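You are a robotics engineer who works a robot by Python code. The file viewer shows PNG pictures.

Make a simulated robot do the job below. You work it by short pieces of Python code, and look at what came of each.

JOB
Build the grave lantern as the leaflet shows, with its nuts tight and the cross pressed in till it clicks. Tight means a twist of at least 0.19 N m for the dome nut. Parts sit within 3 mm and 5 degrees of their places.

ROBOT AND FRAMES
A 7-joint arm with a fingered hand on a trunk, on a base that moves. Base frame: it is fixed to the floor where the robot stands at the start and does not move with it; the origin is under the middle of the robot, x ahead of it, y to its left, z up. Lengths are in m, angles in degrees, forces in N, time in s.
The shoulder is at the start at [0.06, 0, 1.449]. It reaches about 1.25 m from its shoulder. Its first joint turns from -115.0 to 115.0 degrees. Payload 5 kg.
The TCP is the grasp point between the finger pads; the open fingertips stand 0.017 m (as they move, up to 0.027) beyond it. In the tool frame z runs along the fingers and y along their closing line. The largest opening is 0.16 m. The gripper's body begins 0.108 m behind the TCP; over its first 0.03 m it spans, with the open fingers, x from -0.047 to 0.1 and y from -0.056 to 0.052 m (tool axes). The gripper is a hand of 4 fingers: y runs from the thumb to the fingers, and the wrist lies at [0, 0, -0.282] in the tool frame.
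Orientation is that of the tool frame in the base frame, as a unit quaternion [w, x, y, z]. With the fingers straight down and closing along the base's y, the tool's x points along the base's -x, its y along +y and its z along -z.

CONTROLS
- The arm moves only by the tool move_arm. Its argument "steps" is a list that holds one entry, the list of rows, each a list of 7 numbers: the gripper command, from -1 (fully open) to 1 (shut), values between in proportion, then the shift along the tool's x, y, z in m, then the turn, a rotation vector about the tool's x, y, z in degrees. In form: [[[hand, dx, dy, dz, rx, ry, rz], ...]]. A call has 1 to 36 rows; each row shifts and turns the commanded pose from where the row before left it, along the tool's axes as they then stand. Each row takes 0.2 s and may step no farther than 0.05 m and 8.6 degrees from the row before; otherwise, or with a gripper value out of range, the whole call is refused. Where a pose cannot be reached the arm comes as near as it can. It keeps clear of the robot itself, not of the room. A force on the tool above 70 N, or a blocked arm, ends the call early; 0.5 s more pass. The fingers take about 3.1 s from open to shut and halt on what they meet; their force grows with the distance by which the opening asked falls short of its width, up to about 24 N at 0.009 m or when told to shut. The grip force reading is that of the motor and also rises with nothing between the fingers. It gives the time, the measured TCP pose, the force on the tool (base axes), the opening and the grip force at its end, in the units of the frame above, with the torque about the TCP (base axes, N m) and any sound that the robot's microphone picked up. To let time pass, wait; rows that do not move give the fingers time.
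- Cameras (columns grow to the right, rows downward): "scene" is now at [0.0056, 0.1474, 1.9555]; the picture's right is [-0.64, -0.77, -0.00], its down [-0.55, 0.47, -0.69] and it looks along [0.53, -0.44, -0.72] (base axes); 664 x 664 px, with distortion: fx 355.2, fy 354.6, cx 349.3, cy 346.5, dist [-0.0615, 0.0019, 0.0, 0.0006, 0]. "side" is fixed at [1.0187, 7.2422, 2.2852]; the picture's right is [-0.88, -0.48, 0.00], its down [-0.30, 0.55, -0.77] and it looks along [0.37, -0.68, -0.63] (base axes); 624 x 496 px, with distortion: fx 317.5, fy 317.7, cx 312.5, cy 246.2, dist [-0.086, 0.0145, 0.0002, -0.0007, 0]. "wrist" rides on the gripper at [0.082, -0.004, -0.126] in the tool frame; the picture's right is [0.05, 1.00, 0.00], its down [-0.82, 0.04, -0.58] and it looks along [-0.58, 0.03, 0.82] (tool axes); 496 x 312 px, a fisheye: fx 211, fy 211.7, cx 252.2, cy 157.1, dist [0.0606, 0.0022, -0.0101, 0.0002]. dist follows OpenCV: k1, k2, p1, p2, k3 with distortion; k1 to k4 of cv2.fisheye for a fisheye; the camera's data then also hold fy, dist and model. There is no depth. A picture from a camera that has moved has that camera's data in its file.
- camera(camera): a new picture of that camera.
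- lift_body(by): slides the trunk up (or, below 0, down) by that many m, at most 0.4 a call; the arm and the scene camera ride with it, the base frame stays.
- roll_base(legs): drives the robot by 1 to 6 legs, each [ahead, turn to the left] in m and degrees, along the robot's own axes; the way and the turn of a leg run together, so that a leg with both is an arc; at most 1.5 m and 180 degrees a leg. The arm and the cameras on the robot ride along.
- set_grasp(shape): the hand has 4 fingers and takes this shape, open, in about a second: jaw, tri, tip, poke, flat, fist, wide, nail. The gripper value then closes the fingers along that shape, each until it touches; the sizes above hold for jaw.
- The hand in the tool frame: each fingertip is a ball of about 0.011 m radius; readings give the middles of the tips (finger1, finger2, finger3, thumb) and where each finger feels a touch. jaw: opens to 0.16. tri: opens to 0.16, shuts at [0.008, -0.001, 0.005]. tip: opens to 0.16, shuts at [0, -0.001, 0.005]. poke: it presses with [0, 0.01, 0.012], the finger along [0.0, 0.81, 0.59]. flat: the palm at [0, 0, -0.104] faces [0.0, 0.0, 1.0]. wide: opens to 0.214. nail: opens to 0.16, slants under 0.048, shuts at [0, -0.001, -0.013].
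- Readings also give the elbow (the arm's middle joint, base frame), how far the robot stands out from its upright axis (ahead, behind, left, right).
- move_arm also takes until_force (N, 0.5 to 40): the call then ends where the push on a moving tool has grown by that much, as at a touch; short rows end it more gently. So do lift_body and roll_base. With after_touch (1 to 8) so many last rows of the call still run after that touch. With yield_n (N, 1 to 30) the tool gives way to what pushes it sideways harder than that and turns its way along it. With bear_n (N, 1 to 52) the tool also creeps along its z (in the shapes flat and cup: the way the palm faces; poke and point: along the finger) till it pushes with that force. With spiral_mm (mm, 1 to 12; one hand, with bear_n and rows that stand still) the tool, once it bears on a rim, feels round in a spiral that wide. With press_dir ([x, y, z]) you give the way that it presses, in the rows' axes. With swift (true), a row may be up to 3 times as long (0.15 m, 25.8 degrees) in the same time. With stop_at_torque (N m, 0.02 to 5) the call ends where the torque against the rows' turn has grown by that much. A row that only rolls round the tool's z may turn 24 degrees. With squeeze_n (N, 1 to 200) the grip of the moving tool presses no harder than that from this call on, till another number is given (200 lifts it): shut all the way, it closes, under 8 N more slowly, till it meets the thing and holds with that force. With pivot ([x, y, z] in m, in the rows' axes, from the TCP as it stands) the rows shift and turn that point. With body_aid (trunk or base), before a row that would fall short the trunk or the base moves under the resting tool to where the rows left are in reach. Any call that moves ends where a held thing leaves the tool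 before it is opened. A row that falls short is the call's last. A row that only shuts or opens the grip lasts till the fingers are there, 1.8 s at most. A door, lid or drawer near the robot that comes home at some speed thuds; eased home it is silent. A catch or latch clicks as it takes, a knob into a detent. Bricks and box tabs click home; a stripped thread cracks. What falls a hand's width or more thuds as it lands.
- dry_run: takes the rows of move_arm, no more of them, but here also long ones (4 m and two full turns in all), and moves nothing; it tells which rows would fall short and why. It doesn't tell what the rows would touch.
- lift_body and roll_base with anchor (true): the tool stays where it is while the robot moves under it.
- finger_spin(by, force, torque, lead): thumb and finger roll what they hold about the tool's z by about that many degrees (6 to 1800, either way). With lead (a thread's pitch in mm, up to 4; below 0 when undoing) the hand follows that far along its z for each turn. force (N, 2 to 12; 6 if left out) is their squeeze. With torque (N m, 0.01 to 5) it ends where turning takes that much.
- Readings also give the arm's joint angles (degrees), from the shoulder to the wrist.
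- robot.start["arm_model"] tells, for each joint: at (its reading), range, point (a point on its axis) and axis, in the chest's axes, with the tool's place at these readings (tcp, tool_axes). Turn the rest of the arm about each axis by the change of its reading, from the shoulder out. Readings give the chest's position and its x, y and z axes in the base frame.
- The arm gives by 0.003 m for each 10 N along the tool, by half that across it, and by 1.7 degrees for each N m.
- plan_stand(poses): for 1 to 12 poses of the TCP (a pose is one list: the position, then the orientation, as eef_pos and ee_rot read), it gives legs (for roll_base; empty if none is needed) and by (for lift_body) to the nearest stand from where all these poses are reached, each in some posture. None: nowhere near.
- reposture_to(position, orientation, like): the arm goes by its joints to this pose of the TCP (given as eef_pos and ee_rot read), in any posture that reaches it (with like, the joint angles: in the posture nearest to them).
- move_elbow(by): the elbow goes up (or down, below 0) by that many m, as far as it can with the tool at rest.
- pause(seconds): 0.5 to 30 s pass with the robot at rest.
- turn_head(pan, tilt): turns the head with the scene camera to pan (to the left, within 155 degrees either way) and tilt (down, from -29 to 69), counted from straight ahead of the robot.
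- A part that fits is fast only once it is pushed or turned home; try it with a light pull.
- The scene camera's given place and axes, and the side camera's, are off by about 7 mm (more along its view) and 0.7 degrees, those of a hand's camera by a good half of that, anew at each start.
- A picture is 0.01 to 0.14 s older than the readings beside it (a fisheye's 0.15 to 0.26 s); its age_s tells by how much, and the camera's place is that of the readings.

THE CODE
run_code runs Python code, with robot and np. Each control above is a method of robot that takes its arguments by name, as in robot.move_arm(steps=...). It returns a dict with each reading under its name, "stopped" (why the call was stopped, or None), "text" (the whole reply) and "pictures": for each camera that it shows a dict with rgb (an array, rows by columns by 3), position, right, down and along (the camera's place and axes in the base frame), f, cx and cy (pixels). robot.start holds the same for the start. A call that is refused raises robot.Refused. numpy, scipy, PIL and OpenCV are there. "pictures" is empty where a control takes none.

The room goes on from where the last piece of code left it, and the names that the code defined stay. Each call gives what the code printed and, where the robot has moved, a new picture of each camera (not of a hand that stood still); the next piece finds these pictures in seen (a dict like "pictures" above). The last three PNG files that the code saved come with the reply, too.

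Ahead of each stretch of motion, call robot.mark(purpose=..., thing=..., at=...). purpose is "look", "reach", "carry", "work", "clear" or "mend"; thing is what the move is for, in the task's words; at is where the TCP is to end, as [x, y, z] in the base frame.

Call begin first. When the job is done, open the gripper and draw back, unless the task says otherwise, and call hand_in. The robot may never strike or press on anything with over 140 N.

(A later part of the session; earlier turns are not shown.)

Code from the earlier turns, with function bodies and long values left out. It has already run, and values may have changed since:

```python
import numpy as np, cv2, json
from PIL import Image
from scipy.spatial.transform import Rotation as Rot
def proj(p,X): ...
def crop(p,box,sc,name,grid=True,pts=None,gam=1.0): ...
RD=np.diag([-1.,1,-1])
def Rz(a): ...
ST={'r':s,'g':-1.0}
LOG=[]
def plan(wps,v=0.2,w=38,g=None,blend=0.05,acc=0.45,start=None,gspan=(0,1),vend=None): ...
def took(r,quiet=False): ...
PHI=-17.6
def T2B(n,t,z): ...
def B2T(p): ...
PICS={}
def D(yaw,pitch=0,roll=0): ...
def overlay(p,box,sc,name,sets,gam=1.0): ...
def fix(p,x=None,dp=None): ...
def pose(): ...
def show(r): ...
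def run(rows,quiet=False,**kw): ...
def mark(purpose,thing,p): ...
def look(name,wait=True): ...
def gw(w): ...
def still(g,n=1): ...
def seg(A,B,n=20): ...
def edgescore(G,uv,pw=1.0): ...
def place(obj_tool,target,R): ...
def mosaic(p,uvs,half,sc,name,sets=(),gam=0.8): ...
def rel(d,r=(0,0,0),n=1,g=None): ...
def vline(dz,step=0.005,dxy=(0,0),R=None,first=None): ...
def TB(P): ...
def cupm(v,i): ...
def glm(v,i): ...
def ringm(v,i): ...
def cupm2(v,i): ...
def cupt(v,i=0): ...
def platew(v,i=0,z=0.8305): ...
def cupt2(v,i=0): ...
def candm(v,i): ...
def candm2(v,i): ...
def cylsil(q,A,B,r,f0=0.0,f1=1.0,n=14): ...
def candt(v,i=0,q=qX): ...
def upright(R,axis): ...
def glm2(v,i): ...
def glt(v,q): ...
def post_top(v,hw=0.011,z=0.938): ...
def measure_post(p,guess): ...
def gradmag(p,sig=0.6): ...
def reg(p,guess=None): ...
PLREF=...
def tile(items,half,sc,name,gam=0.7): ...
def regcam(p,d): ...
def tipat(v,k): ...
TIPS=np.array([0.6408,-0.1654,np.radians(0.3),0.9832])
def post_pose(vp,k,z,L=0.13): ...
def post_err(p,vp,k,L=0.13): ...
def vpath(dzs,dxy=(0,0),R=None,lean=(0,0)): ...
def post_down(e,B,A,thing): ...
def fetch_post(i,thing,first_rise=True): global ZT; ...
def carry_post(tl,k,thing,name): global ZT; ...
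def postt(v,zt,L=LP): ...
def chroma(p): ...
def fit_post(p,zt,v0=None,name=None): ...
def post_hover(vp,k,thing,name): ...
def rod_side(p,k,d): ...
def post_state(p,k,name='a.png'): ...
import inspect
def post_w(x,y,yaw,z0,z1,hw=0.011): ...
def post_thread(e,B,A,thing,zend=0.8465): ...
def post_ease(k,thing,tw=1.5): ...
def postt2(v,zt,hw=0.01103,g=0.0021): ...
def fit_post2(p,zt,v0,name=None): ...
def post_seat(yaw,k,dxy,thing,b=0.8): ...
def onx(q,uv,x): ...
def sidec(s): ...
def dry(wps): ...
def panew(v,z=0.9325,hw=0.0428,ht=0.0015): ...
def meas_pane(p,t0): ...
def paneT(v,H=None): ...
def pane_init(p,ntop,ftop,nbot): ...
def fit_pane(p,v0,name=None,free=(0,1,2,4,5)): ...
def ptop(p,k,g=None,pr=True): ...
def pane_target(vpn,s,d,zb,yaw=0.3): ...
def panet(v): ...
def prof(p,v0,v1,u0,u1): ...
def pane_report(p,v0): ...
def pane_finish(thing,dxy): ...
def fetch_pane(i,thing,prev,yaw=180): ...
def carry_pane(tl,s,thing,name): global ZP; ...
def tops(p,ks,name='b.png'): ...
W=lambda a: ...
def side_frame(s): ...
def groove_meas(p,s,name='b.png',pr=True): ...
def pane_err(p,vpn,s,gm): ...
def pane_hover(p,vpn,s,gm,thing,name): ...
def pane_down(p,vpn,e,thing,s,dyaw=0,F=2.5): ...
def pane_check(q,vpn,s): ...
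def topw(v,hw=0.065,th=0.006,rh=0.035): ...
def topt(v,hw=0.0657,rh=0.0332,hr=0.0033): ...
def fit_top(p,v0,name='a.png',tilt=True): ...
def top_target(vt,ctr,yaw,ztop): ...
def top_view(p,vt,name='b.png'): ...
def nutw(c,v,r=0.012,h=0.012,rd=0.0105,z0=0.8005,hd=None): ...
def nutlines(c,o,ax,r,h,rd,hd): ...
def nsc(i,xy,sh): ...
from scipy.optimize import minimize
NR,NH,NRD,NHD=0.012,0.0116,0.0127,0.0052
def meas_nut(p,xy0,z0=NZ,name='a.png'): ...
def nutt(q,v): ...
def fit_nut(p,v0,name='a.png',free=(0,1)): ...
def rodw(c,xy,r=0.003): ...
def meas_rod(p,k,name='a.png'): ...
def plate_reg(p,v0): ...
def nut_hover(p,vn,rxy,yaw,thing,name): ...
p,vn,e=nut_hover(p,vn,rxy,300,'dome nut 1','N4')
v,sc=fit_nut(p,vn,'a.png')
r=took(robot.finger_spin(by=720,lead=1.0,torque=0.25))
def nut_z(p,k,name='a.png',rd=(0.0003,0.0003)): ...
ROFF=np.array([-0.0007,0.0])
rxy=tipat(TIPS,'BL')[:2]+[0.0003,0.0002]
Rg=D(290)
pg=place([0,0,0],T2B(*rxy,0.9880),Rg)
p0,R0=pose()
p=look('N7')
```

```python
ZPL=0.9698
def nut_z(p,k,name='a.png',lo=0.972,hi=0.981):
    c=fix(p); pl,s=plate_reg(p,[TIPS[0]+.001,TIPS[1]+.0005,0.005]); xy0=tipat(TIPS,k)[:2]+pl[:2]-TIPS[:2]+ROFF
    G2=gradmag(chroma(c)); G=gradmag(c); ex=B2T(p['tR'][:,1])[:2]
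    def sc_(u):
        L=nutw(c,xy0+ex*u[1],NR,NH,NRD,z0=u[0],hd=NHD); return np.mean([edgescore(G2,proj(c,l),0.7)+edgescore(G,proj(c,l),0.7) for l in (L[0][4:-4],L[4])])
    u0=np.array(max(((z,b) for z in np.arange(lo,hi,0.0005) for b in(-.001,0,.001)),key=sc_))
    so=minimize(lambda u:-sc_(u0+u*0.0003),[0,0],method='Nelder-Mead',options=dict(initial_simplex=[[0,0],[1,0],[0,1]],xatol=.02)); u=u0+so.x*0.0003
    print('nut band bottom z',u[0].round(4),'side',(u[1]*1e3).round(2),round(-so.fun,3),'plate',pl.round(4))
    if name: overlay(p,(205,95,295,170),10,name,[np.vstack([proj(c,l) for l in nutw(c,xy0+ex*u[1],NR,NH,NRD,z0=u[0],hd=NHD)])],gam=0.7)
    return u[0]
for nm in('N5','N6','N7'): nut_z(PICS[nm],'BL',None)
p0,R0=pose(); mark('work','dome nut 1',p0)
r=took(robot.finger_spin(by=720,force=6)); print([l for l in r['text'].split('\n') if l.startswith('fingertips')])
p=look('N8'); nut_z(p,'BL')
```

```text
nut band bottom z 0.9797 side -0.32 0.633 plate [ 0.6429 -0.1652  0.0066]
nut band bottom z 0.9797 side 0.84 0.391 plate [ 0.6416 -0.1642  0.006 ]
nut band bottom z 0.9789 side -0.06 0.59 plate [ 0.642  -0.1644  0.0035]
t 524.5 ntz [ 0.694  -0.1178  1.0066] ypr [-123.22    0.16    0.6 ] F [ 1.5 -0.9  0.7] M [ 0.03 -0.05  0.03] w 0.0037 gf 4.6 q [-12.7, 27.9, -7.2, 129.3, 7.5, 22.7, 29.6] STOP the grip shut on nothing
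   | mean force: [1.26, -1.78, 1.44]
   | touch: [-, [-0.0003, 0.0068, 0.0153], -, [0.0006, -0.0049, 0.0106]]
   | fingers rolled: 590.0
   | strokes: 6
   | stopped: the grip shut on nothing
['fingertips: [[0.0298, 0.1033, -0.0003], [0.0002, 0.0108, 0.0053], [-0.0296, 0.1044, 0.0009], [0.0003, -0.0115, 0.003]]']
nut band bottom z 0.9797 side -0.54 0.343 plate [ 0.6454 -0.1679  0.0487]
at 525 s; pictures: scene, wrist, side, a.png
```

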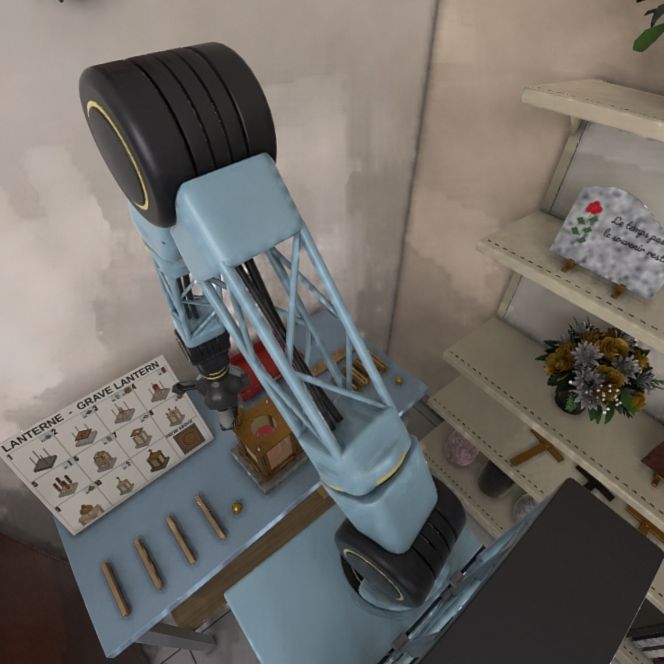

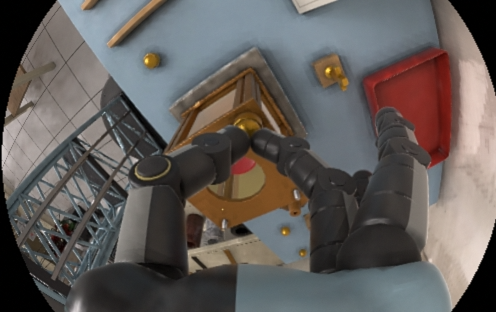

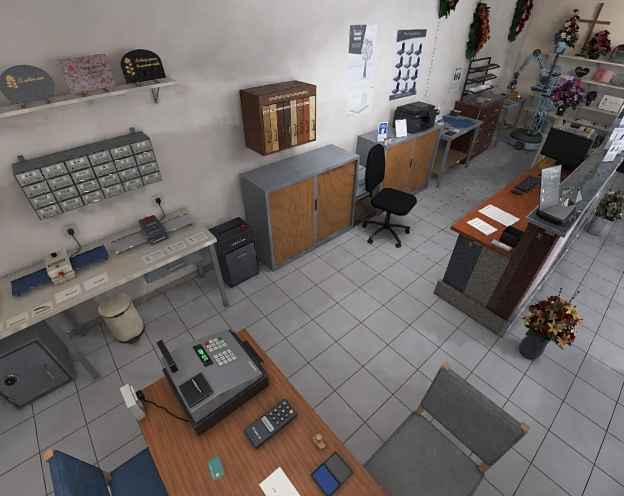

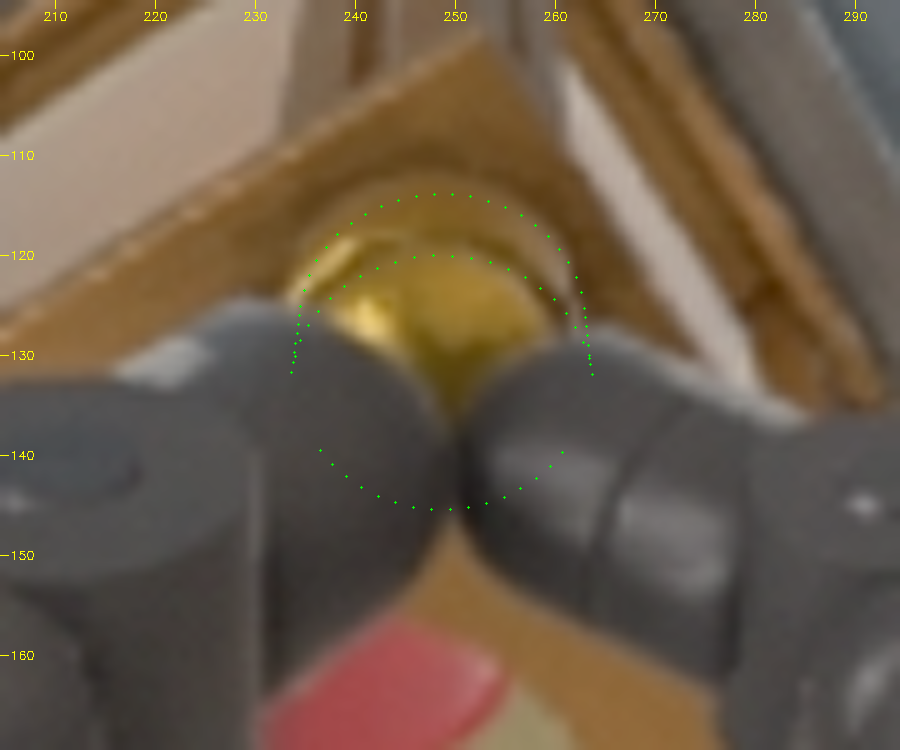

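```python
p=PICS['N8']; c=fix(p); pl,s=plate_reg(p,[0.645,-0.168,0.045]); print(pl,s)
overlay(p,(150,30,330,240),5,'a.png',[np.vstack([proj(c,l) for l in topw([*pl,ZPL],hw=0.0657,rh=0.0332)[:9]]),np.vstack([proj(c,l) for l in platew([pl[0],pl[1],pl[2],PLREF[3]])[2:6]])],gam=0.7)
p6=PICS['N6']; c6=fix(p6); pl6,s=plate_reg(p6,[0.641,-0.165,0.005]); print(pl6,s)
overlay(p6,(150,30,330,240),5,'b.png',[np.vstack([proj(c6,l) for l in topw([*pl6,ZPL],hw=0.0657,rh=0.0332)[:9]]),np.vstack([proj(c6,l) for l in platew([pl6[0],pl6[1],pl6[2],PLREF[3]])[2:6]])],gam=0.7)
print(LOG[-2])
```

```text
[ 0.6454 -0.1679  0.0487] 0.2918670158739964
[ 0.6416 -0.1642  0.006 ] 0.2756137235433359
{'stopped': 'the grip shut on nothing', 'text': 'time_s: 524.5\neef_pos: [0.6255, -0.3223, 1.0058]\nee_rot: [0.005, 0.942, 0.335, 0.0]\ncontact_force: [1.2, -1.3, 0.7]\nmean force: [1.26, -1.78, 1.44]\nmoment: [0.01, -0.06, 0.03]\nwidth: 0.0037\ngripper_force: 4.6\nshape: tip\nfingertips: [[0.0298, 0.1033, -0.0003], [0.0002, 0.0108, 0.0053], [-0.0296, 0.1044, 0.0009], [0.0003, -0.0115, 0.003]]\ntouch: [-, [-0.0003, 0.0068, 0.0153], -, [0.0006, -0.0049, 0.0106]]\njoint angles: [-12.7, 27.9, -7.2, 129.3, 7.5, 22.7, 29.6]\nelbow: [0.4187, -0.2409, 1.6943]\ntrunk travel left (down, up): [-0.629, 0.361]\nrobot x, y, heading: [0.0931, -0.1811, -20.6]\nstands out: [0.671, 0.31, 0.35, 0.35]\nchest position: [0.0923, -0.1769, 1.2746]\nchest axes: [[0.9359, -0.3523, -0.0001], [0.3523, 0.9359, 0.0], [0.0001, 0.0, 1.0]]\nhead pan, tilt: [-40.1, 46.4]\nfingers rolled: 590.0\nstrokes: 6\nstopped: the grip shut on nothing', 'time_s': 524.5, 'eef_pos': [0.6255, -0.3223, 1.0058], 'ee_rot': [0.005, 0.942, 0.335, 0.0], 'contact_force': [1.2, -1.3, 0.7], 'mean force': [1.26, -1.78, 1.44], 'moment': [0.01, -0.06, 0.03], 'width':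 0.0037, 'gripper_force': 4.6, 'shape': 'tip', 'fingertips': [[0.0298, 0.1033, -0.0003], [0.0002, 0.0108, 0.0053], [-0.0296, 0.1044, 0.0009], [0.0003, -0.0115, 0.003]], 'touch': [None, [-0.0003, 0.0068, 0.0153], None, [0.0006, -0.0049, 0.0106]], 'joint angles': [-12.7, 27.9, -7.2, 129.3, 7.5, 22.7, 29.6], 'elbow': [0.4187, -0.2409, 1.6943], 'trunk travel left (down, up)': [-0.629, 0.361], 'robot x, y, heading': [0.0931, -0.1811, -20.6], 'stands out': [0.671, 0.31, 0.35, 0.35], 'chest position': [0.0923, -0.1769, 1.2746], 'chest axes': [[0.9359, -0.3523, -0.0001], [0.3523, 0.9359, 0.0], [0.0001, 0.0, 1.0]], 'head pan, tilt': [-40.1, 46.4], 'fingers rolled': 590.0, 'strokes': 6}
at 525 s; pictures: a.png, b.png
```

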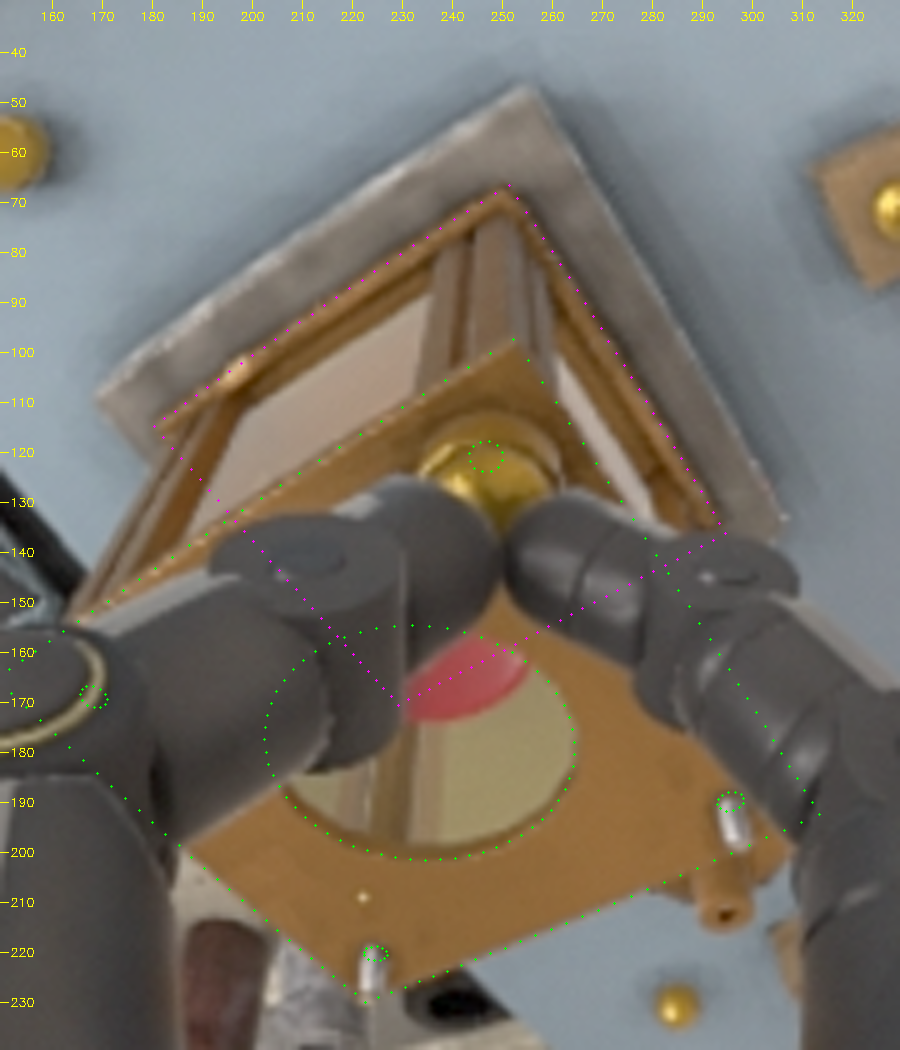

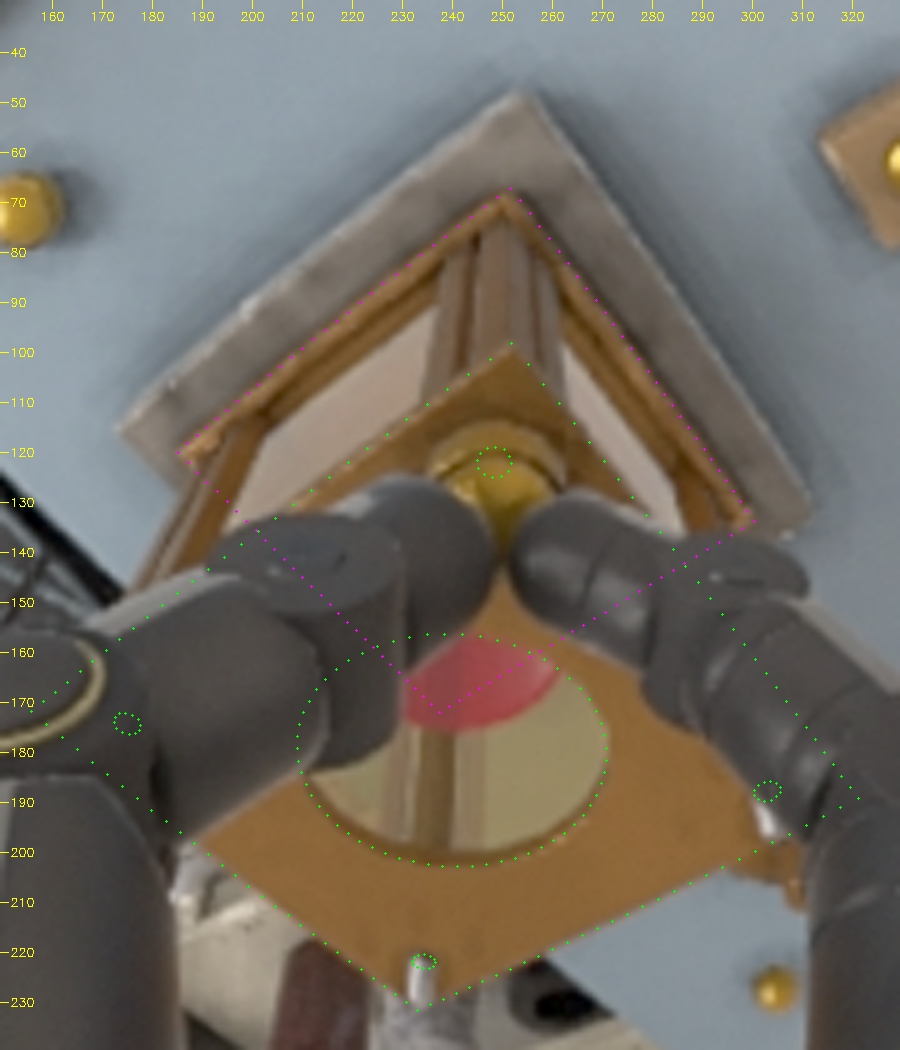

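```python
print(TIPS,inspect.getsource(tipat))
TIPS0=TIPS.copy(); PL0=np.array([0.6418,-0.1645,0.005])
def set_lantern(pl):
    global TIPS,PLN
    PLN=np.array(pl); T=TIPS0.copy(); T[:2]=pl[:2]+(TIPS0[:2]-PL0[:2])*0.7; T[2]=TIPS0[2]+(pl[2]-PL0[2])*(1 if abs(TIPS0[2])<0.1 else 57.3); TIPS=T
set_lantern(pl); print(TIPS,tipat(TIPS,'BL'))
def nut_z(p,k,name='a.png',lo=0.972,hi=0.981):
    c=fix(p); pl,s=plate_reg(p,PLN); xy0=tipat(TIPS,k)[:2]+pl[:2]-PLN[:2]
    G2=gradmag(chroma(c)); G=gradmag(c); ex=B2T(p['tR'][:,1])[:2]
    def sc_(u):
        L=nutw(c,xy0+ex*u[1],NR,NH,NRD,z0=u[0],hd=NHD); return np.mean([edgescore(G2,proj(c,l),0.7)+edgescore(G,proj(c,l),0.7) for l in (L[0][4:-4],L[4])])
    u0=np.array(max(((z,b) for z in np.arange(lo,hi,0.0005) for b in(-.001,0,.001)),key=sc_))
    so=minimize(lambda u:-sc_(u0+u*0.0003),[0,0],method='Nelder-Mead',options=dict(initial_simplex=[[0,0],[1,0],[0,1]],xatol=.02)); u=u0+so.x*0.0003
    tl=p['tR'].T@(T2B(*(xy0+ex*u[1]),u[0])-p['tp'])
    print('nut band bottom z',u[0].round(4),'side',(u[1]*1e3).round(2),round(-so.fun,3),'plate',pl.round(4),'nut in tool',(tl*1e3).round(2))
    if name: overlay(p,(205,95,295,170),10,name,[np.vstack([proj(c,l) for l in nutw(c,xy0+ex*u[1],NR,NH,NRD,z0=u[0],hd=NHD)])],gam=0.7)
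    return u[0],tl
rxy=tipat(TIPS,'BL')[:2]; pg=T2B(*rxy,0.9890)
mark('mend','dome nut 1',pg); ST['g']=gw(0.004)
p0,R0=pose()
run(plan([(T2B(*rxy,1.0075),D(290)),(T2B(*rxy,1.006),D(365)),(pg,D(395))],v=0.06,w=55,acc=0.12,blend=0.01,g=gw(0.034),gspan=(0,0.25)),squeeze_n=7)
p=look('N9'); show(ST['r']); nut_z(p,'BL')
```

```text
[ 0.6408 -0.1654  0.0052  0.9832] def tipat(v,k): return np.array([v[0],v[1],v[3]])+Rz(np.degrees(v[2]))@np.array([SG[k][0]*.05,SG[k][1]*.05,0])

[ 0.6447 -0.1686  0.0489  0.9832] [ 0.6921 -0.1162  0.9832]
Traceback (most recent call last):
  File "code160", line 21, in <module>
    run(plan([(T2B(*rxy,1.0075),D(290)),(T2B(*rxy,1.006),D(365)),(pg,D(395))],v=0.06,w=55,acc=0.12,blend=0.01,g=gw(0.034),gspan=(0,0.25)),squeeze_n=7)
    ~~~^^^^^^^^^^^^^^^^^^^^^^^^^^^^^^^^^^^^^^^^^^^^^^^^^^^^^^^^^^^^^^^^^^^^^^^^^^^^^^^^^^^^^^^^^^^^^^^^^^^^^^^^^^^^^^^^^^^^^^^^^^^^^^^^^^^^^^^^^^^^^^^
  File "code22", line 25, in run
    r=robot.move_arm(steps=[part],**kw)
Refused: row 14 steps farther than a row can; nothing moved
at 525 s; pictures: scene, wrist, side
```

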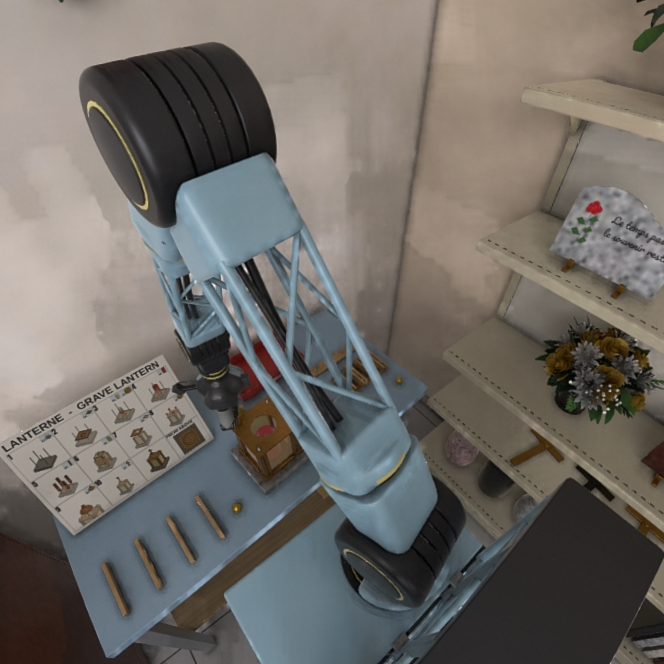

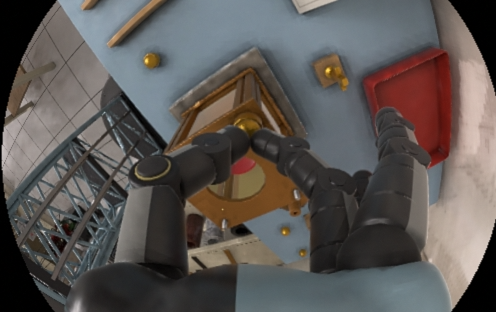

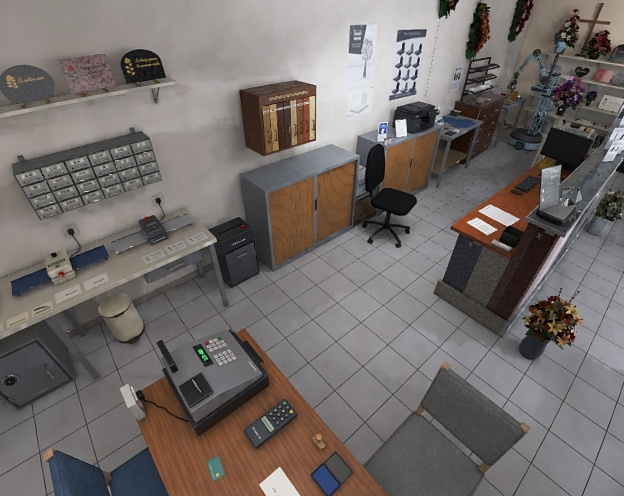

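```python
mark('mend','dome nut 1',pg)
rows=still(gw(0.02))
ST['g']=gw(0.02)
rows+=plan([(T2B(*rxy,1.0075),D(290)),(T2B(*rxy,1.006),D(365)),(pg,D(395))],v=0.06,w=41,acc=0.12,blend=0.01,g=gw(0.034),gspan=(0,0.15))
run(rows,squeeze_n=7)
p=look('N9'); show(ST['r']); nut_z(p,'BL')
```

```text
t 531.2 ntz [ 0.6922 -0.116   0.9889] ypr [35.06  0.08 -0.15] F [-0.2 -0.2  1.7] M [-0.01 -0.03 -0.01] w 0.0348 gf 0.0 q [19.8, 33.7, 30.5, 129.4, -40.2, 26.1, -84.7]  
   | touch: [-, -, -, [0.0048, -0.0325, 0.0191]]
t 531.8 ntz [ 0.6921 -0.1155  0.9888] ypr [35.07  0.11 -0.2 ] F [-0.2  0.7  1.1] M [-0.03  0.    0.  ] w 0.0348 gf 0.0 q [19.7, 33.7, 30.5, 129.4, -40.2, 26.1, -84.6]  
   | mean force: [-0.7, -0.09, 1.17]
   | touch: [-, -, -, [0.0047, -0.0331, 0.0186]]
nut band bottom z 0.9769 side -0.98 0.875 plate [ 0.6455 -0.167   0.0445] nut in tool [-0.34 -0.84 11.9 ]
at 532 s; pictures: scene, wrist, side, a.png
```

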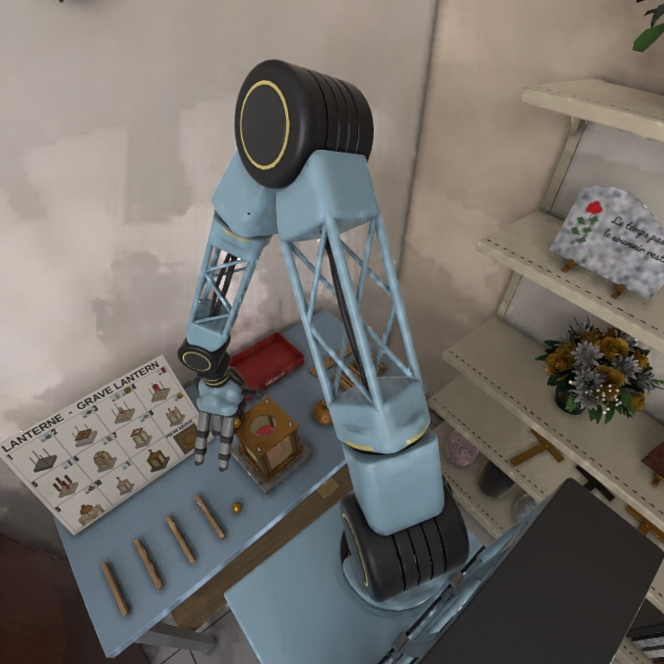

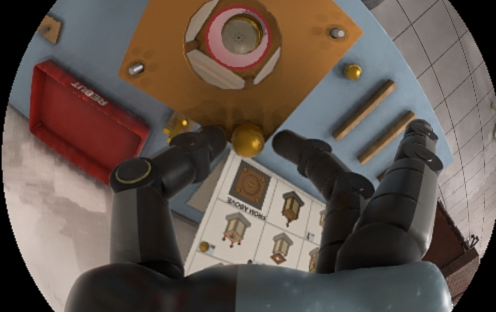

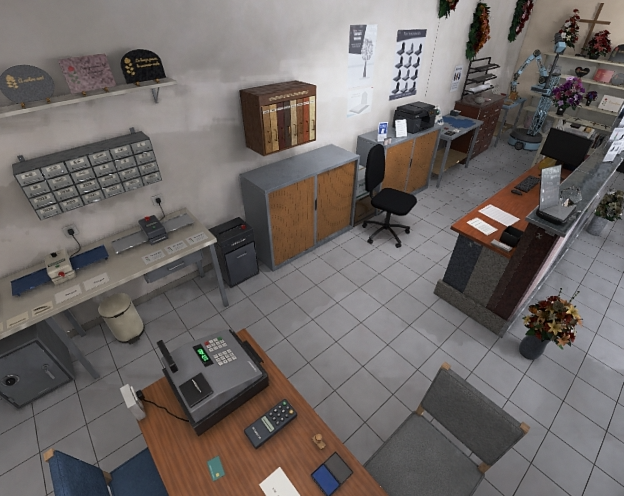

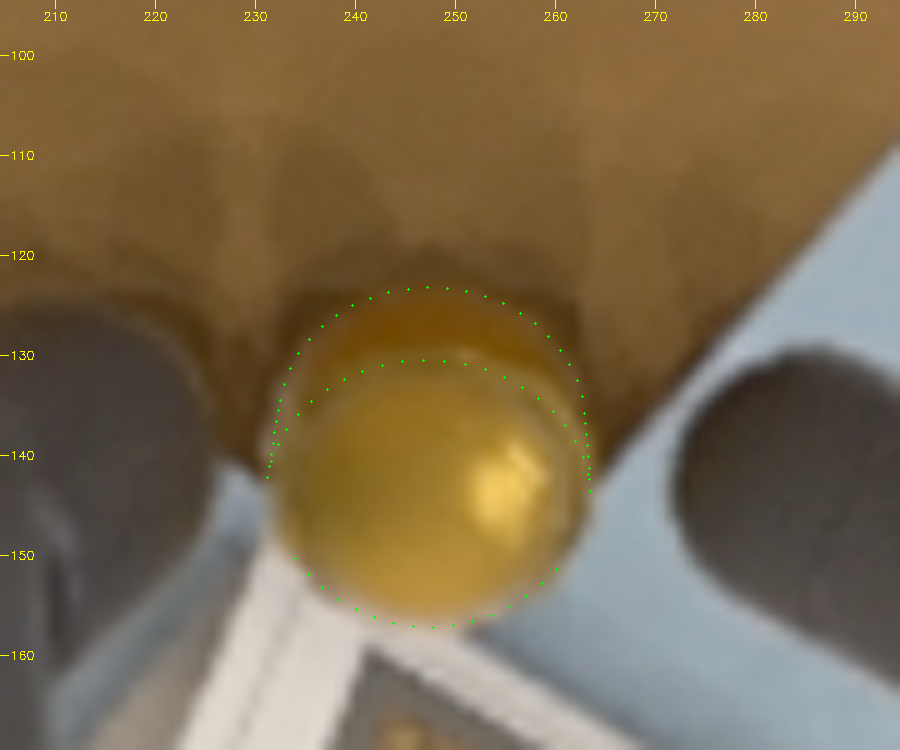

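```python
def yaw_now(ref):
    p,R=pose(); y=Rot.from_matrix(Rz(-PHI)@R@RD).as_euler('ZYX',degrees=True)[0]; return y+360*round((ref-y)/360)
def spin_rows(a,step,g):
    n=int(np.ceil(abs(a)/step)); w=np.ones(n)
    if n>3: w[0]=w[-1]=0.5; n2=int(np.ceil(abs(a)/step+1)); w=np.ones(n2); w[0]=w[-1]=0.5
    w=w/w.sum()*a; return [[g,0,0,0,0,0,float(x)] for x in w]
GC=gw(0.010); GO=gw(0.033)
p0,R0=pose(); mark('work','dome nut 1',p0)
run(rel([-0.0003,-0.0006,0.0003],g=gw(0.028))+still(GC),squeeze_n=8); print(ST['r']['fingertips'])
r=run(spin_rows(165,12,GC),stop_at_torque=0.1); print(yaw_now(300),r['fingertips'])
```

```text
t 533.1 ntz [ 0.6924 -0.1159  0.9883] ypr [35.02  0.08 -0.21] F [ 0.4 -1.3  0.9] M [-0.03 -0.03 -0.02] w 0.0251 gf 8.1 q [19.7, 33.8, 30.4, 129.4, -40.2, 26.1, -84.5]  
   | touch: [-, [0.0013, 0.0102, 0.0054], -, [-0.0009, -0.015, 0.0059]]
[[0.03, 0.1047, -0.0003], [0.0006, 0.0199, 0.0051], [-0.0293, 0.1054, -0.0002], [0.0002, -0.0237, 0.0029]]
t 536.6 ntz [ 0.6941 -0.1171  0.9877] ypr [-129.76   -0.12    0.29] F [-0.3 -1.1 -0.4] M [-0.06  0.02 -0.02] w 0.0245 gf 8.1 q [-14.3, 30.3, -9.2, 129.3, 12.7, 20.9, 31.2]  
   | touch: [-, [0.0011, 0.0112, 0.0047], -, [-0.0024, -0.0152, 0.0062]]
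230.23772216765477 [[0.0304, 0.0973, 0.0039], [0.0006, 0.0199, 0.0051], [-0.0294, 0.0951, 0.0049], [0.0004, -0.0222, 0.0034]]
at 537 s; pictures: scene, wrist, side
```

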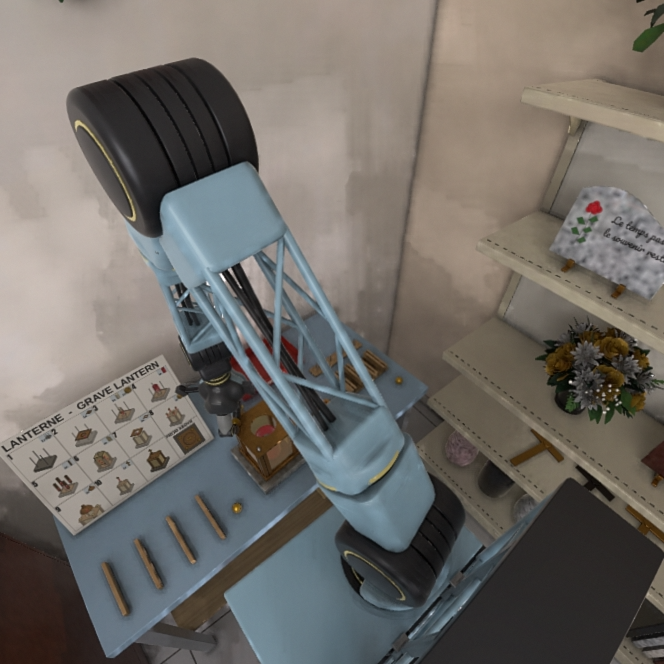

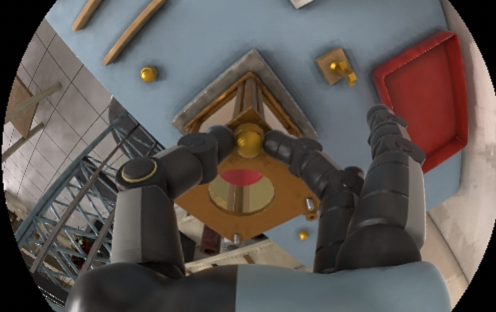

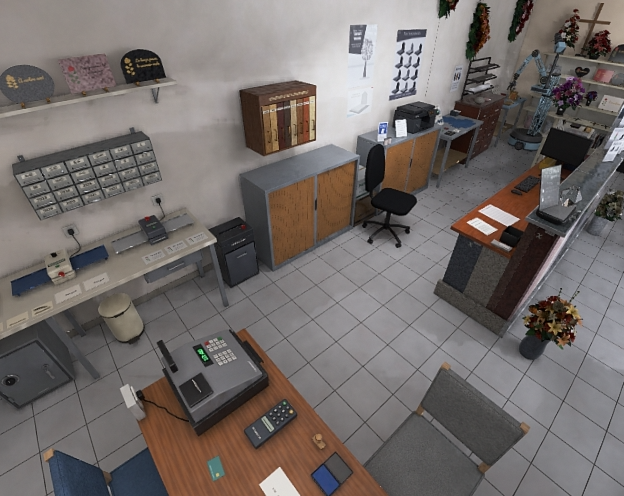

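```python
p=look('N10'); show(ST['r']); nut_z(p,'BL')
s_=seen['scene']
for l in LOG[-5:]: print(B2T(l['eef_pos']),l['chest position'])
def slabw(v,hw=0.078,z=0.8279):
    R=Rz(np.degrees(v[2])); C=[(-hw,-hw),(hw,-hw),(hw,hw),(-hw,hw)]; P=lambda a,b:TB(np.array([v[0],v[1],z])+R@[a,b,0]); return [seg(P(*C[i]),P(*C[(i+1)%4]),30) for i in range(4)]
for nm in('N6','N8','N10'):
    c=fix(PICS[nm]); print(nm,'nut B',meas_nut(PICS[nm],(0.5786,-0.0075),name=None)[0],plate_reg(PICS[nm],PLN if nm!='N6' else PL0)[0])
```

```text
t 537.1 ntz [ 0.6941 -0.1168  0.9879] ypr [-129.67   -0.17    0.14] F [ 0.3 -0.5  0.5] M [ 0.03  0.07 -0.01] w 0.0245 gf 8.1 q [-14.1, 30.3, -9.0, 129.2, 12.8, 21.1, 31.0]  
   | mean force: [0.32, 0.01, 0.7]
   | touch: [-, [0.001, 0.0114, 0.0047], -, [-0.0022, -0.0161, 0.0088]]
nut band bottom z 0.9752 side 1.57 0.485 plate [ 0.6464 -0.168   0.0432] nut in tool [-0.21  0.41 12.62]
[ 0.6922 -0.1161  0.9889] [0.0923, -0.1769, 1.2747]
[ 0.6923 -0.1161  0.9889] [0.0922, -0.1769, 1.2746]
[ 0.6925 -0.1163  0.9884] [0.0922, -0.1769, 1.2747]
[ 0.6946 -0.1171  0.9873] [0.0922, -0.1766, 1.2746]
[ 0.6948 -0.1174  0.9874] [0.0923, -0.1769, 1.2747]
nut [ 0.5781 -0.0084] 0.929 tool [   8.89 -155.99  200.66]
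N6 nut B [ 0.5781 -0.0084] [ 0.6416 -0.1642  0.006 ]
nut [ 0.5777 -0.0091] 0.943 tool [  28.19 -158.56  199.88]
N8 nut B [ 0.5777 -0.0091] [ 0.6454 -0.1679  0.0487]
nut [ 0.5789 -0.0094] 0.931 tool [   8.6  -157.73  182.31]
N10 nut B [ 0.5789 -0.0094] [ 0.6464 -0.168   0.0432]
at 537 s; pictures: scene, wrist, side, a.png
```

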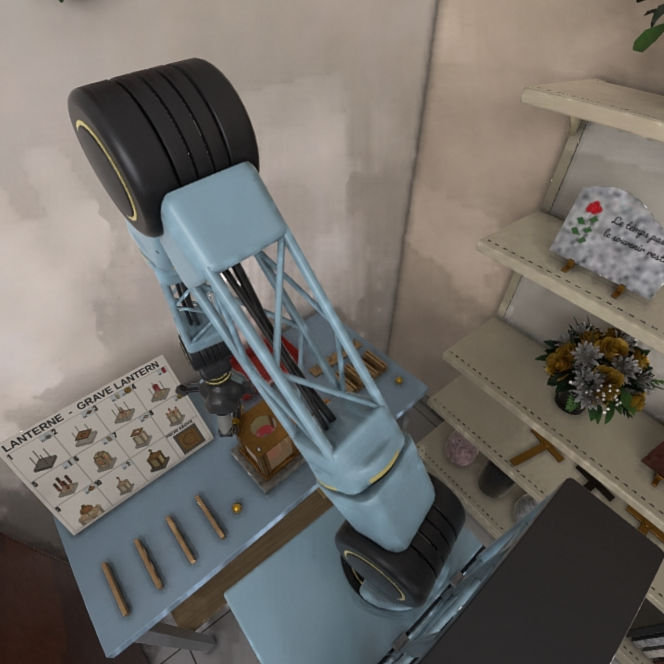

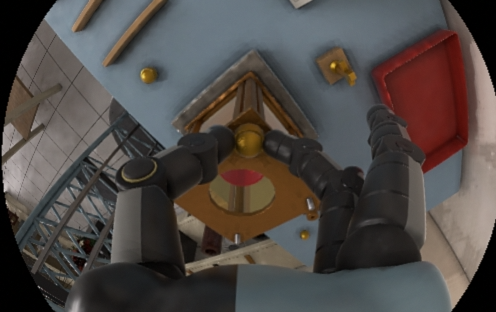

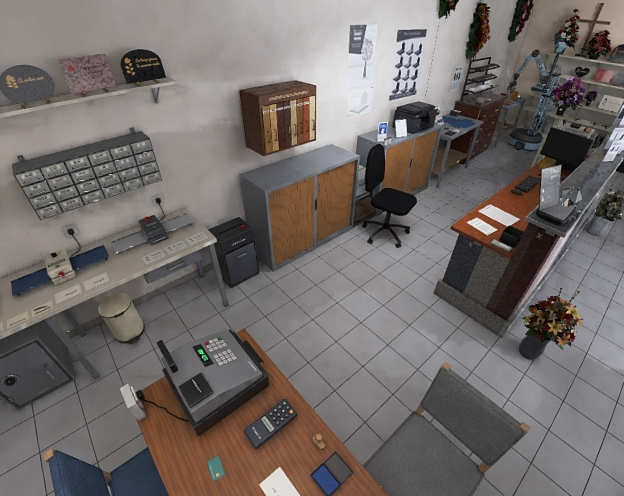

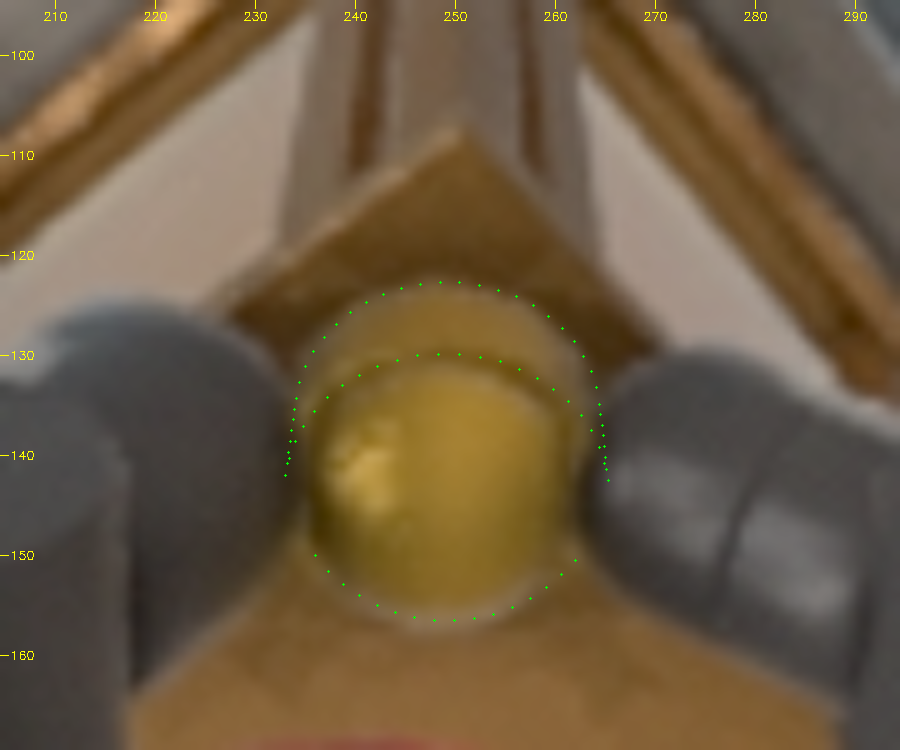

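```python
set_lantern([0.6457,-0.1676,0.045])
def regrip(rxy,yaw,ref,zg=0.9885,sq=8,thing='dome nut'):
    p0,R0=pose(); y0=yaw_now(ref); mark('work',thing,T2B(*rxy,zg))
    d=R0.T@(T2B(*rxy,zg+0.0025)-p0); tilt=np.degrees(Rot.from_matrix(R0.T@D(y0)).as_rotvec())
    run(still(GO)+[[GO,*map(float,d),float(tilt[0]),float(tilt[1]),0]]+spin_rows(-(yaw-y0),20,GO),quiet=True)
    p0,R0=pose(); y0=yaw_now(yaw); d=R0.T@(T2B(*rxy,zg)-p0); tilt=np.degrees(Rot.from_matrix(R0.T@D(y0)).as_rotvec()); print('regrip corr',(d*1e3).round(1),'yaw',round(y0,1))
    return run([[gw(0.028),*map(float,d),float(tilt[0]),float(tilt[1]),0]]+still(GC),squeeze_n=sq)
rxy=np.array([0.6927,-0.1162])
regrip(rxy,395,230,thing='dome nut 1')
r=run(spin_rows(165,12,GC),stop_at_torque=0.1); print(yaw_now(300),r['fingertips'])
```

```text
regrip corr [ 0.  -0.6  2.3] yaw 395.1
t 542.0 ntz [ 0.6925 -0.1159  0.9886] ypr [35.07  0.09  0.03] F [ 1.5 -2.   0.1] M [-0.06 -0.06  0.  ] w 0.0225 gf 8.3 q [20.1, 33.7, 30.7, 129.3, -39.5, 26.1, -85.4]  
   | touch: [-, [-0.002, 0.011, 0.0044], -, [0.0024, -0.0153, 0.0065]]
t 545.3 ntz [ 0.6931 -0.1155  0.9891] ypr [-130.1    -0.23    0.14] F [ 2.6  1.5 -0.5] M [-0.    0.01  0.03] w 0.0207 gf 7.9 q [-14.5, 30.1, -9.4, 129.4, 13.5, 20.9, 30.9]  
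   | touch: [-, [-0.0007, 0.0123, 0.0057], -, [0.0002, -0.0142, 0.0062]]
229.90037975325393 [[0.029, 0.0939, 0.0044], [0.0001, 0.0203, 0.0059], [-0.0299, 0.096, 0.0035], [0.0005, -0.022, 0.0041]]
at 545 s; pictures: scene, wrist, side
```

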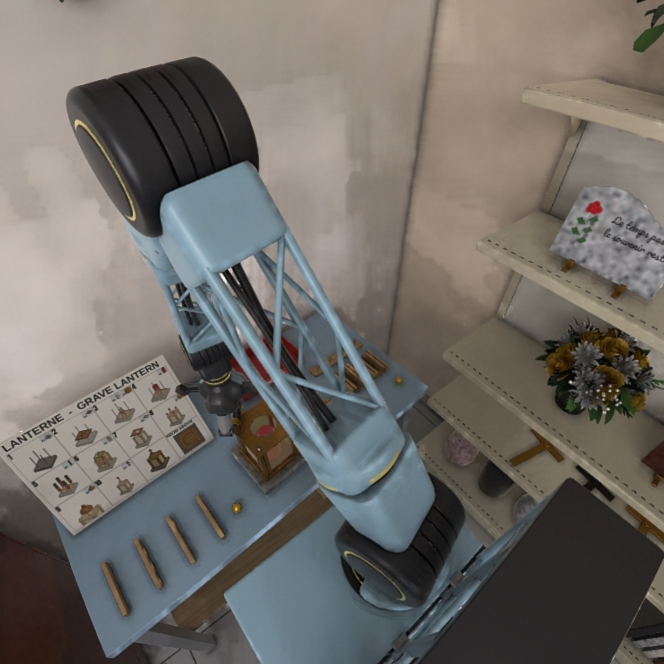

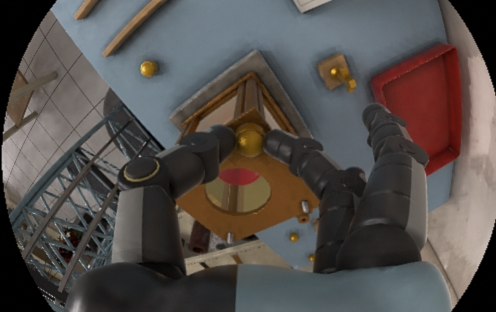

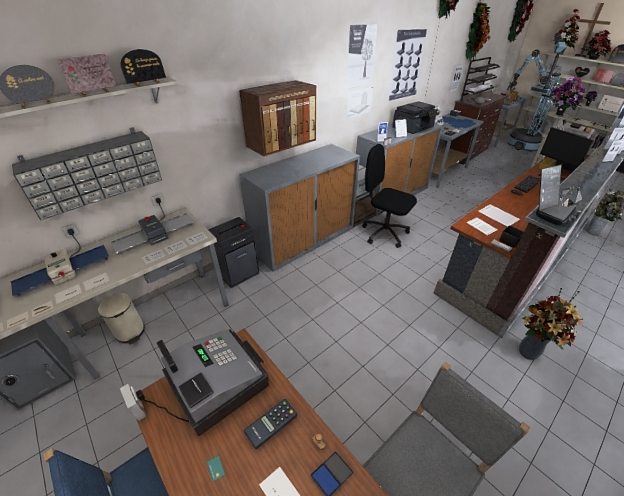

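```python
p=look('N11'); show(ST['r']); nut_z(p,'BL')
ims=[]
for nm in('N2','N5','N7','N9','N10','N11'):
    crop(PICS[nm],(226,115,270,162),10,'t.png',gam=0.7); ims.append(np.array(Image.open('t.png')))
Image.fromarray(np.vstack([np.hstack(ims[:3]),np.hstack(ims[3:])])).save('b.png')
crop(robot.camera(camera='scene')['pictures']['scene'],(205,385,275,455),10,'c.png',gam=0.7)
```

```text
t 545.8 ntz [ 0.6932 -0.1154  0.9892] ypr [-130.27   -0.31    0.24] F [2.6 2.1 0. ] M [ 0.02  0.04 -0.03] w 0.0207 gf 7.3 q [-14.5, 30.1, -9.4, 129.4, 13.5, 20.9, 31.0]  
   | mean force: [2.41, 1.09, 0.76]
   | touch: [-, [-0.0013, 0.0121, 0.0051], -, [0.0002, -0.0143, 0.0066]]
nut band bottom z 0.976 side 1.19 0.456 plate [ 0.6456 -0.1676  0.0444] nut in tool [-1.06  1.06 13.2 ]
at 546 s; pictures: scene, wrist, side, t.png, b.png, c.png
```

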